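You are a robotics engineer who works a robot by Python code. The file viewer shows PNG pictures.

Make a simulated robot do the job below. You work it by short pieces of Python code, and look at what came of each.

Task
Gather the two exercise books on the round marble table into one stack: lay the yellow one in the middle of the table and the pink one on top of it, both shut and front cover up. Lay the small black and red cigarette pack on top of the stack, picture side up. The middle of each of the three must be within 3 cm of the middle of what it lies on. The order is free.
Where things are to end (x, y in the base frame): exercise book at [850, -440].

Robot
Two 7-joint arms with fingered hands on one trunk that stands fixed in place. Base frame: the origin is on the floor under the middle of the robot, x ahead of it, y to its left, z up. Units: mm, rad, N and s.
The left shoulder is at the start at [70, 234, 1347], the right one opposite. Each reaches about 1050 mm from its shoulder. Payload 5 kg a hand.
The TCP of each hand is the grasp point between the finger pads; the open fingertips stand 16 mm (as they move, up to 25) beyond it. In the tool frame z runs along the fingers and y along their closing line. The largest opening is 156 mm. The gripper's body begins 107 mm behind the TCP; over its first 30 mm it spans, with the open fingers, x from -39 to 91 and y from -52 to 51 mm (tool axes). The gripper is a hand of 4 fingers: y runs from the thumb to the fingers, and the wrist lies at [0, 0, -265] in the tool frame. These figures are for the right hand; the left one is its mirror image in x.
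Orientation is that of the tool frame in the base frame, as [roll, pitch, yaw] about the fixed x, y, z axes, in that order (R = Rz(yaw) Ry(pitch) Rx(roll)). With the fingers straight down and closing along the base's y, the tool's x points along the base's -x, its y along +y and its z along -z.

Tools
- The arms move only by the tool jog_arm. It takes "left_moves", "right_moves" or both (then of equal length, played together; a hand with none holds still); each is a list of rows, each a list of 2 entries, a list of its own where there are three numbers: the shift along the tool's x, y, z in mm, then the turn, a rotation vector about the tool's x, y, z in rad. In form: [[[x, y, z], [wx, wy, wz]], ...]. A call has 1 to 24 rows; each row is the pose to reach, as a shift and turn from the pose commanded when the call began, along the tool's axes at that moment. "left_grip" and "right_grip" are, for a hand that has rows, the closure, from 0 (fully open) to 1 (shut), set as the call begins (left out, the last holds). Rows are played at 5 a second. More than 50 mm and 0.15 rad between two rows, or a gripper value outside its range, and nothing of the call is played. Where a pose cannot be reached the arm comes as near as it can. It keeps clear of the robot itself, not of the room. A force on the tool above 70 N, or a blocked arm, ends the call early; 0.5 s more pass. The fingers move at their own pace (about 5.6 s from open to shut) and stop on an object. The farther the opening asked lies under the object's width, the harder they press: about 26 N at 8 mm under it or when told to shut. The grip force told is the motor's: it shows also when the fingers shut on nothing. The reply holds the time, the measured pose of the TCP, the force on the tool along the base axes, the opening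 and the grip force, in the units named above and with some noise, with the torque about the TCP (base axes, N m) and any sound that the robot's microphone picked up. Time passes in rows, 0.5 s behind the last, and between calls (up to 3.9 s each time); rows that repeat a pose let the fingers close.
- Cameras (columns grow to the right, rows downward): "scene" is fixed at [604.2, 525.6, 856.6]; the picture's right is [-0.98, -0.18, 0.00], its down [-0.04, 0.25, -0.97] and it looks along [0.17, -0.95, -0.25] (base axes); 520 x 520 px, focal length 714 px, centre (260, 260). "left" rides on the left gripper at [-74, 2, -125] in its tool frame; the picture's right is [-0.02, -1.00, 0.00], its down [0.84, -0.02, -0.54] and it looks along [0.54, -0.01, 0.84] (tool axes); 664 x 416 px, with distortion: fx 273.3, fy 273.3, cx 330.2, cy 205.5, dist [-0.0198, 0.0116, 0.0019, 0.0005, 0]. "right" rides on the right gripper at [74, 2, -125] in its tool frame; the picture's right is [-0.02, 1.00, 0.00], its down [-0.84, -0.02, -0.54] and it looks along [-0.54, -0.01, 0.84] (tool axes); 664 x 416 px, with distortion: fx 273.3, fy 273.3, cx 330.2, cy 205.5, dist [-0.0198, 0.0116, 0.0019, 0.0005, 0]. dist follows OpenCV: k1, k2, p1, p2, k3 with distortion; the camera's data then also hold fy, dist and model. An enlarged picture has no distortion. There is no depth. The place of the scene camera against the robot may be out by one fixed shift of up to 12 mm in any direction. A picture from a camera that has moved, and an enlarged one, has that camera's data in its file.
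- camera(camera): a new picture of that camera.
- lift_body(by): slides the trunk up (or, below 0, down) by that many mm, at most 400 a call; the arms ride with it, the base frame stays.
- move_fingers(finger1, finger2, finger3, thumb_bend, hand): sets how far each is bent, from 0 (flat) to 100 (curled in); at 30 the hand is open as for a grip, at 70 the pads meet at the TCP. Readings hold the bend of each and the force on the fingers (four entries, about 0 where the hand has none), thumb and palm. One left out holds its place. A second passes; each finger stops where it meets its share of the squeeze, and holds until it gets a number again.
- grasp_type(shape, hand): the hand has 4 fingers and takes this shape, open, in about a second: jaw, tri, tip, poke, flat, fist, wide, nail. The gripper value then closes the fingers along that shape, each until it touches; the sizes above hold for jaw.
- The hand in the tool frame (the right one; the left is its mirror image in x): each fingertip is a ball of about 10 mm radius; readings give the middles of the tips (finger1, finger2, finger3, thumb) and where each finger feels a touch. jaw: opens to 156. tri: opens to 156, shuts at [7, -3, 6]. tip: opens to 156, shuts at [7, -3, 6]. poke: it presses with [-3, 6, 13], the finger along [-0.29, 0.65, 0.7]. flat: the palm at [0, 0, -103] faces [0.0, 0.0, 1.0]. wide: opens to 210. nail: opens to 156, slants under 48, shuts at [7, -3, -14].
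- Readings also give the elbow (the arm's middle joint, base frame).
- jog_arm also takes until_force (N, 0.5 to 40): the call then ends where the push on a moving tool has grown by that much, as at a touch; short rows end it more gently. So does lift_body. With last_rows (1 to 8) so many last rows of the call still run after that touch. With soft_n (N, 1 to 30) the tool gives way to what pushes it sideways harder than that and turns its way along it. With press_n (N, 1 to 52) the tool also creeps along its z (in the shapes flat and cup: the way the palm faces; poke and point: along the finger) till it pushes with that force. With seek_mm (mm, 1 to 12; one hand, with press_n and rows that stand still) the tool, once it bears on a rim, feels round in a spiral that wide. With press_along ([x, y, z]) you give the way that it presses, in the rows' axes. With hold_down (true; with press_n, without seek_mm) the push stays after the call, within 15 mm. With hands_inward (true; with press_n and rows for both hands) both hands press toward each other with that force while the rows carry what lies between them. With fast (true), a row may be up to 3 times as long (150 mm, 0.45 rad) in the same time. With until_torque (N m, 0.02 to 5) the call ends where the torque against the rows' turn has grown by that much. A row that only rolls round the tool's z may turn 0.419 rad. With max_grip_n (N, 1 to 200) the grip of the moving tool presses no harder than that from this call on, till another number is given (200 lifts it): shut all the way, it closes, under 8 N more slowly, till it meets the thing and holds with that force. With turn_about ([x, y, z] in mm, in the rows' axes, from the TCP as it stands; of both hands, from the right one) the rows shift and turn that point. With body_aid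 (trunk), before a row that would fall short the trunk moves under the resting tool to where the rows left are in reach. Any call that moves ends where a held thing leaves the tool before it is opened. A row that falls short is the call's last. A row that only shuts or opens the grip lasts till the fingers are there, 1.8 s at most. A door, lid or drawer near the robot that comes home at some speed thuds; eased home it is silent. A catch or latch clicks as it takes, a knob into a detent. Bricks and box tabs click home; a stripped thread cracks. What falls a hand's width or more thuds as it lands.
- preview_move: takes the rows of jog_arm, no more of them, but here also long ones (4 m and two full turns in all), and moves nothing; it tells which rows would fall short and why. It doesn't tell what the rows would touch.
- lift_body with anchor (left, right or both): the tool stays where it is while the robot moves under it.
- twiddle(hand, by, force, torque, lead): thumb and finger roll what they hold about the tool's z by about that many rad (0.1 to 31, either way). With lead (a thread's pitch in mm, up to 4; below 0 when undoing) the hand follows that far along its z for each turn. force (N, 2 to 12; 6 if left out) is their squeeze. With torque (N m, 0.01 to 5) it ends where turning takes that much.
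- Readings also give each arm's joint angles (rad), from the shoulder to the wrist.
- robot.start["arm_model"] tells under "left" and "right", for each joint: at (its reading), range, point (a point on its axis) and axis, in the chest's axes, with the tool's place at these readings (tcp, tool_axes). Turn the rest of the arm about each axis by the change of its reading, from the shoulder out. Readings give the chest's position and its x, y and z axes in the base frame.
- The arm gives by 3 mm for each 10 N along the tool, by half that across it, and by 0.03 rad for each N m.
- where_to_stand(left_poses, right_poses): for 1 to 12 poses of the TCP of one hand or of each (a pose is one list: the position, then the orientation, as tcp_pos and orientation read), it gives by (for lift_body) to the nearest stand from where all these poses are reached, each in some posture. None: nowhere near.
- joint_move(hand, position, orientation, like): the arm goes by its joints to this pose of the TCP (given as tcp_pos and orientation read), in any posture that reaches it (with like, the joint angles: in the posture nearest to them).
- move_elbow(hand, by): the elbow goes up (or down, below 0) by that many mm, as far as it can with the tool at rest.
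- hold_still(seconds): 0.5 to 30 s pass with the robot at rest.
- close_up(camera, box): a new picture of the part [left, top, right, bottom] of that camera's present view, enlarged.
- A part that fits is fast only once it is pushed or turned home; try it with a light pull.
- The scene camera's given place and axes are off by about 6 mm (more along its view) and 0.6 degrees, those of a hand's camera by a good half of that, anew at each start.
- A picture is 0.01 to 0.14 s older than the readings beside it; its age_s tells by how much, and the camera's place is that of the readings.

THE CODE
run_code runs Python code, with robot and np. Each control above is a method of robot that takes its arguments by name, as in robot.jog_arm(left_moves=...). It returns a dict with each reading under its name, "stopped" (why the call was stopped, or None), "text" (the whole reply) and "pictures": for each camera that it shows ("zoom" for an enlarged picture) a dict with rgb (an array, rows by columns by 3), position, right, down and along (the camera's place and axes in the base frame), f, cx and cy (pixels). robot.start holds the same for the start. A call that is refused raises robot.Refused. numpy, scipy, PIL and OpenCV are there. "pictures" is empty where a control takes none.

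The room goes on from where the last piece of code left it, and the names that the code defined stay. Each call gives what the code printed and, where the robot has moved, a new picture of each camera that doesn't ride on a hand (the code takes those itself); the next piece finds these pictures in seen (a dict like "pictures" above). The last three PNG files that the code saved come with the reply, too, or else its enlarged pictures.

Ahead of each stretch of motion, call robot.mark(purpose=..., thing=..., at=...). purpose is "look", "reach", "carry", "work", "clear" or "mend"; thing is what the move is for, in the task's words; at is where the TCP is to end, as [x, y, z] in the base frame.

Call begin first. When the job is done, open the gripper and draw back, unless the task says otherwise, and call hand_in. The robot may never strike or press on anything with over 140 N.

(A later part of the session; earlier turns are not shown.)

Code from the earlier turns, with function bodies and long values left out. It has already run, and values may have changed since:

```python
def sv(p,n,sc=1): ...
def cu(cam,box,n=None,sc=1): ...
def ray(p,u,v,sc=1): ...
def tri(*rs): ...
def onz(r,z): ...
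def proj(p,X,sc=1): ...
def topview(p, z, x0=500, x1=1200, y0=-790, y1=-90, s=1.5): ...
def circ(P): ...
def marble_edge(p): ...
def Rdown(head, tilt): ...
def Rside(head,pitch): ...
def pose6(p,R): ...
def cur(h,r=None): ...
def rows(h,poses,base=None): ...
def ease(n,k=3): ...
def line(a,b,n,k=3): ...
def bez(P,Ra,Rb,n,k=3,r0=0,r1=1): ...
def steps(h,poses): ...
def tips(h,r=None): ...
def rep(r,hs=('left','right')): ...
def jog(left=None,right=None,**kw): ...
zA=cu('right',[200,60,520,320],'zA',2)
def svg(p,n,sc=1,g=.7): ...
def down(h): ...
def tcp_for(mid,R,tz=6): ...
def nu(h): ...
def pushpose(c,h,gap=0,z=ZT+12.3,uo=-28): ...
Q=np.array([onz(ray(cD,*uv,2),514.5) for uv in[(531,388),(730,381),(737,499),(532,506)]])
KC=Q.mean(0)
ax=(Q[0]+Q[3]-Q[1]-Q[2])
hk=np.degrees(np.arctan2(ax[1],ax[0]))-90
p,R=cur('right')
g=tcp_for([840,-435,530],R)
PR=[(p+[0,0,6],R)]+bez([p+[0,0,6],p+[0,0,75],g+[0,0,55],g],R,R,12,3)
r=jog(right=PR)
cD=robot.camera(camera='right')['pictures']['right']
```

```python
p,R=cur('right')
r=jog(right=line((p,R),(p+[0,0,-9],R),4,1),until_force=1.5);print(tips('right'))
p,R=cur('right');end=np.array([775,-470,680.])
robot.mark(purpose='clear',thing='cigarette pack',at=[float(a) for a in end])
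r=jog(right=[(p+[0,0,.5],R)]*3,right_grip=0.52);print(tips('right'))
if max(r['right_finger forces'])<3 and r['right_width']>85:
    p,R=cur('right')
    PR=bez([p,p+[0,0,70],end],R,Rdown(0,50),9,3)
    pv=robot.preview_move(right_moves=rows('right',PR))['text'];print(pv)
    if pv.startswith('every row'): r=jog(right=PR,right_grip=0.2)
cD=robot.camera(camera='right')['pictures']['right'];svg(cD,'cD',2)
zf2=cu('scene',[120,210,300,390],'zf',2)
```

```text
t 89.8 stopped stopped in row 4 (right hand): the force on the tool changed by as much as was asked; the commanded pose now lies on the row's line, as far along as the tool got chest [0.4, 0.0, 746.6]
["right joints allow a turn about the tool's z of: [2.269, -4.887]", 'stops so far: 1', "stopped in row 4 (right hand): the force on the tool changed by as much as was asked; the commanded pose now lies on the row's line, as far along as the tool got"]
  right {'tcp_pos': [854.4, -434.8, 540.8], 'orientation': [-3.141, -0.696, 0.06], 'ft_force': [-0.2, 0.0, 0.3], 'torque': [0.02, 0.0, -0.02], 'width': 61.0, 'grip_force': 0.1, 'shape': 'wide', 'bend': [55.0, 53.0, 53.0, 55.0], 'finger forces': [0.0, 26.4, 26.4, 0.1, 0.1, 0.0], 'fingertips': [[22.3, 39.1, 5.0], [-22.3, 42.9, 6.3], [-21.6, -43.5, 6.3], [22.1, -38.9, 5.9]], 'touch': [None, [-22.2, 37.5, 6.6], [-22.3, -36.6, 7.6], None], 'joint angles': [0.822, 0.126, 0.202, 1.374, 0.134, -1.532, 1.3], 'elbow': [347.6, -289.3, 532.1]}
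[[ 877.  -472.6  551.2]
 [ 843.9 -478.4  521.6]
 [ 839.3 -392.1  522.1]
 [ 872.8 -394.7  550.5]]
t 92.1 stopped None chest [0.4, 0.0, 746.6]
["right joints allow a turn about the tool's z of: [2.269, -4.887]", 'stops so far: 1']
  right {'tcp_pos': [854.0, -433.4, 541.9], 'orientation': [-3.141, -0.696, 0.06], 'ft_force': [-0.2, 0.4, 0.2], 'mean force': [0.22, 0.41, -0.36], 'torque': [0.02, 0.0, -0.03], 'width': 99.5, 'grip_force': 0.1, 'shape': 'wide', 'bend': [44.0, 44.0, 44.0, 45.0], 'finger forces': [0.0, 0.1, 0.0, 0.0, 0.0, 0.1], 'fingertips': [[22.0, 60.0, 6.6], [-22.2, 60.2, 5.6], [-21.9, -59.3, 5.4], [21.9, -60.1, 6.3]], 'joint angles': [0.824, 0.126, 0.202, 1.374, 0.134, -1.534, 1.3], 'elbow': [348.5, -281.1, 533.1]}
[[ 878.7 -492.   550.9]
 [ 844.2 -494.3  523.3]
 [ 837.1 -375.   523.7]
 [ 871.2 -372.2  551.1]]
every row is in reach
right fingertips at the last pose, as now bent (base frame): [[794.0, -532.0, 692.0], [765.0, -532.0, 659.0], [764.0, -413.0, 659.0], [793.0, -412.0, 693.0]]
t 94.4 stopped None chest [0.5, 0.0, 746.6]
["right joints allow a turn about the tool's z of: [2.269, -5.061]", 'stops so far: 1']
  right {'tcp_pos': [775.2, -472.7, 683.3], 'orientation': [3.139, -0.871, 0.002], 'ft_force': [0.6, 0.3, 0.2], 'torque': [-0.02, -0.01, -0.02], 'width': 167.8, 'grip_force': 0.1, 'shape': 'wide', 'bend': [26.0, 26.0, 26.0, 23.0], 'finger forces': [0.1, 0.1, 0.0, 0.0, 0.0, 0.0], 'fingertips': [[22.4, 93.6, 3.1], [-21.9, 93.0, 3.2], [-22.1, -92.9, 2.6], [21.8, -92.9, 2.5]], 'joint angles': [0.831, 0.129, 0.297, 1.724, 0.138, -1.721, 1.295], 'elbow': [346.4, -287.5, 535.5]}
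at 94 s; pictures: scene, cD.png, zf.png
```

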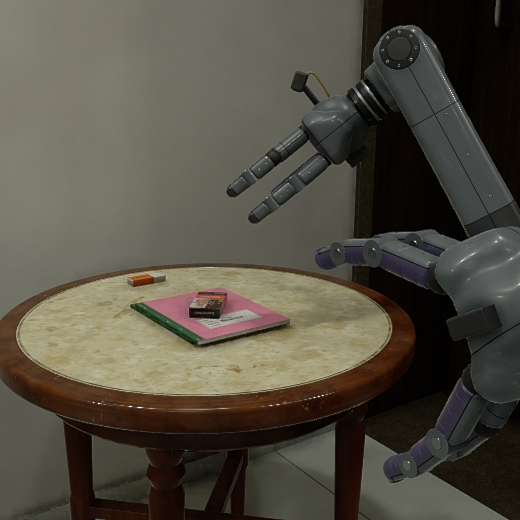

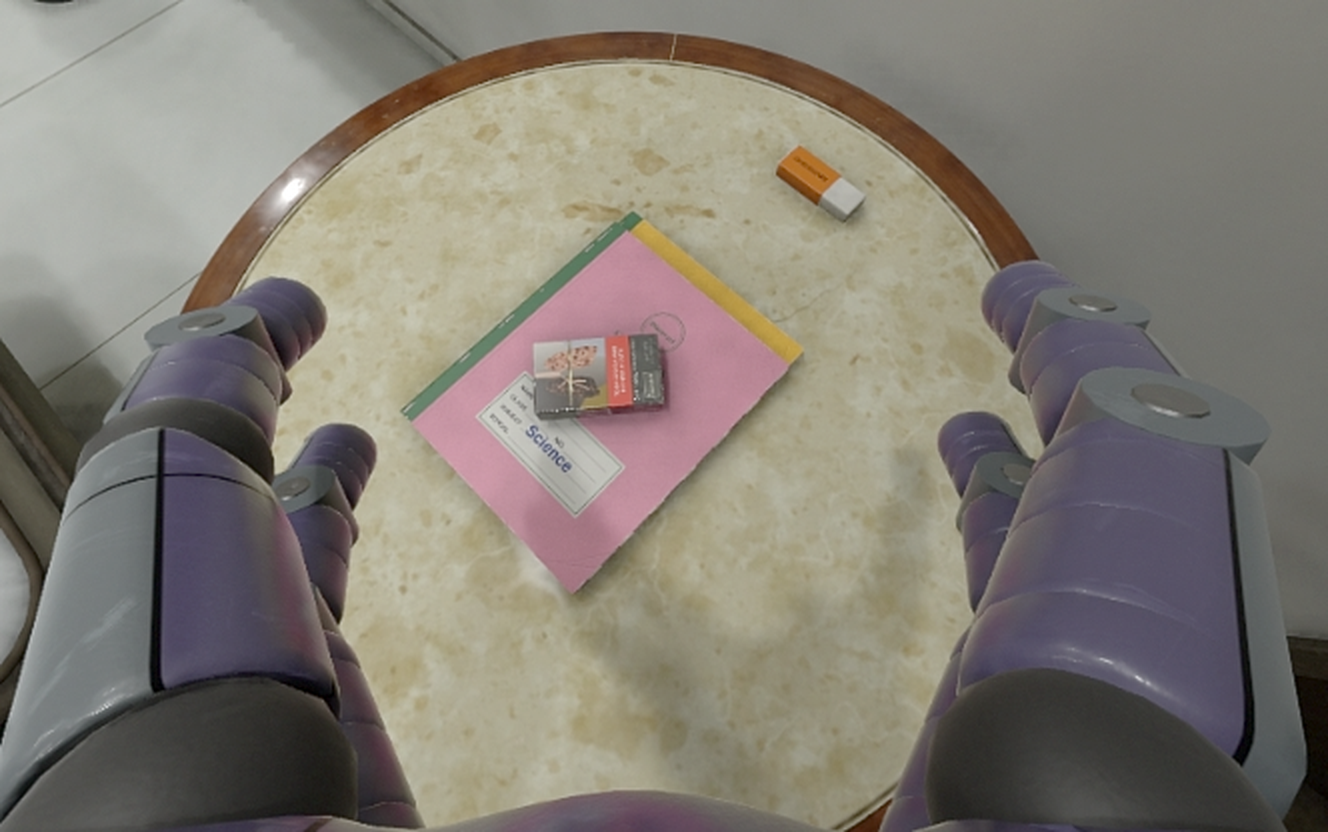

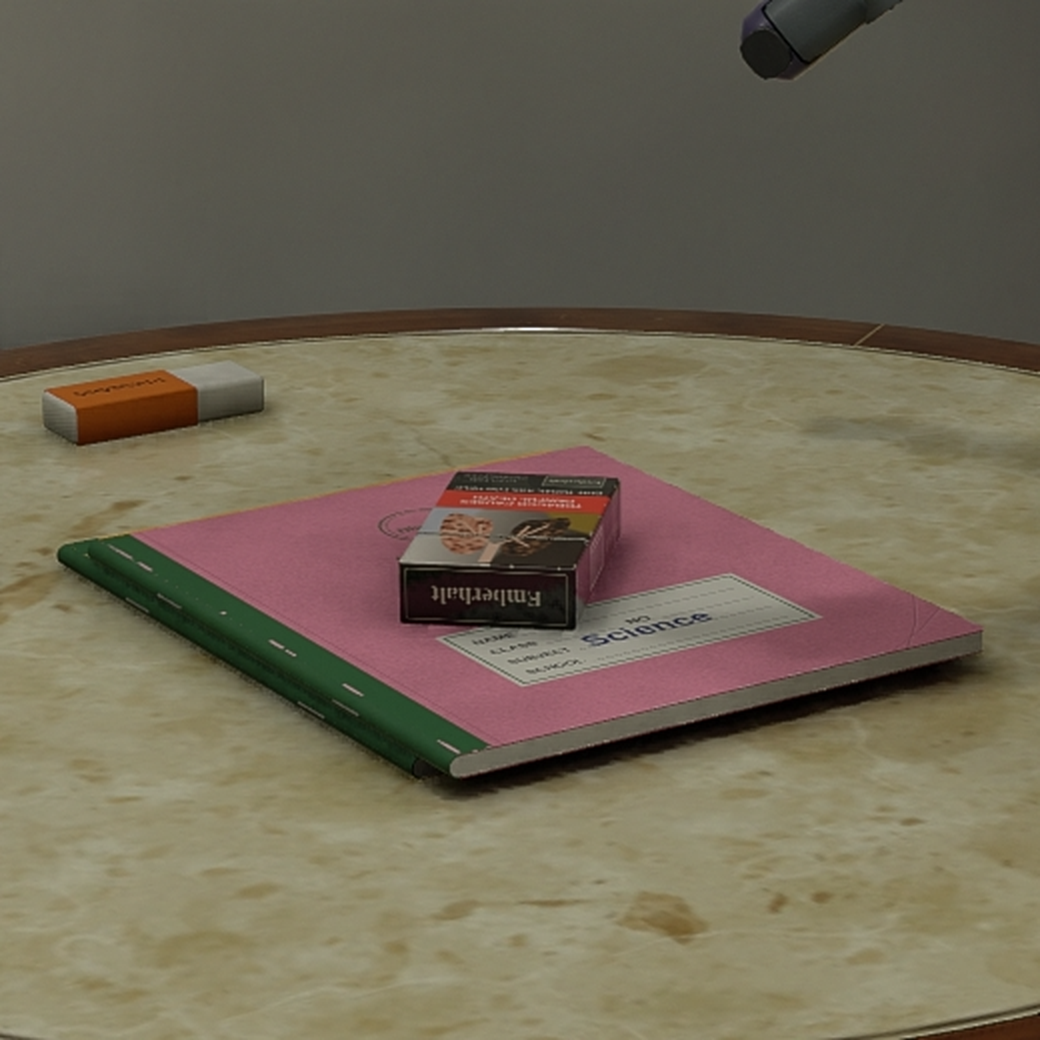

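```python
f=lambda L,z:np.array([onz(ray(cD,u,v,2),z) for u,v in L])
c,e=circ(f([(630,59),(450,100),(340,165),(245,270),(800,88),(920,170),(995,258),(870,815)],497.5))
pk=f([(619,219),(790,366),(573,592),(401,411)],508).mean(0)
yy=f([(633,211),(804,352)],502.7);d=yy[0]-yy[1];d/=np.linalg.norm(d);yc=yy.mean(0)+90.5*np.array([-d[1],d[0],0])
kc=f([(532,342),(658,335),(664,403),(534,412)],525).mean(0)
print('table',c,e,'yellow',yc,'pink',pk,'pack',kc)
print('yellow-table',np.linalg.norm(yc[:2]-c[:2]),'yellow-goal',np.linalg.norm(yc[:2]-[850,-440]),'pink-yellow',np.linalg.norm((pk-yc)[:2]),'pack-pink',np.linalg.norm((kc-pk)[:2]))
print('eraser now',f([(800,146)],509),'before',onz(ray(zA,882,67,2),509))
```

```text
table [ 844.2 -442.7  266.5] 0.7558858759716145 yellow [ 849.7 -443.9  502.7] pink [ 838.1 -433.4  508. ] pack [ 841.  -435.3  525. ]
yellow-table 5.664707294365018 yellow-goal 3.914521744975722 pink-yellow 15.685123354646008 pack-pink 3.531769594918237
eraser now [[1012.7 -571.3  509. ]] before [1014.3 -569.7  509. ]
at 94 s; pictures: none, as the robot has not moved
```

Request:
hand_in()

```text
Handed in.
```

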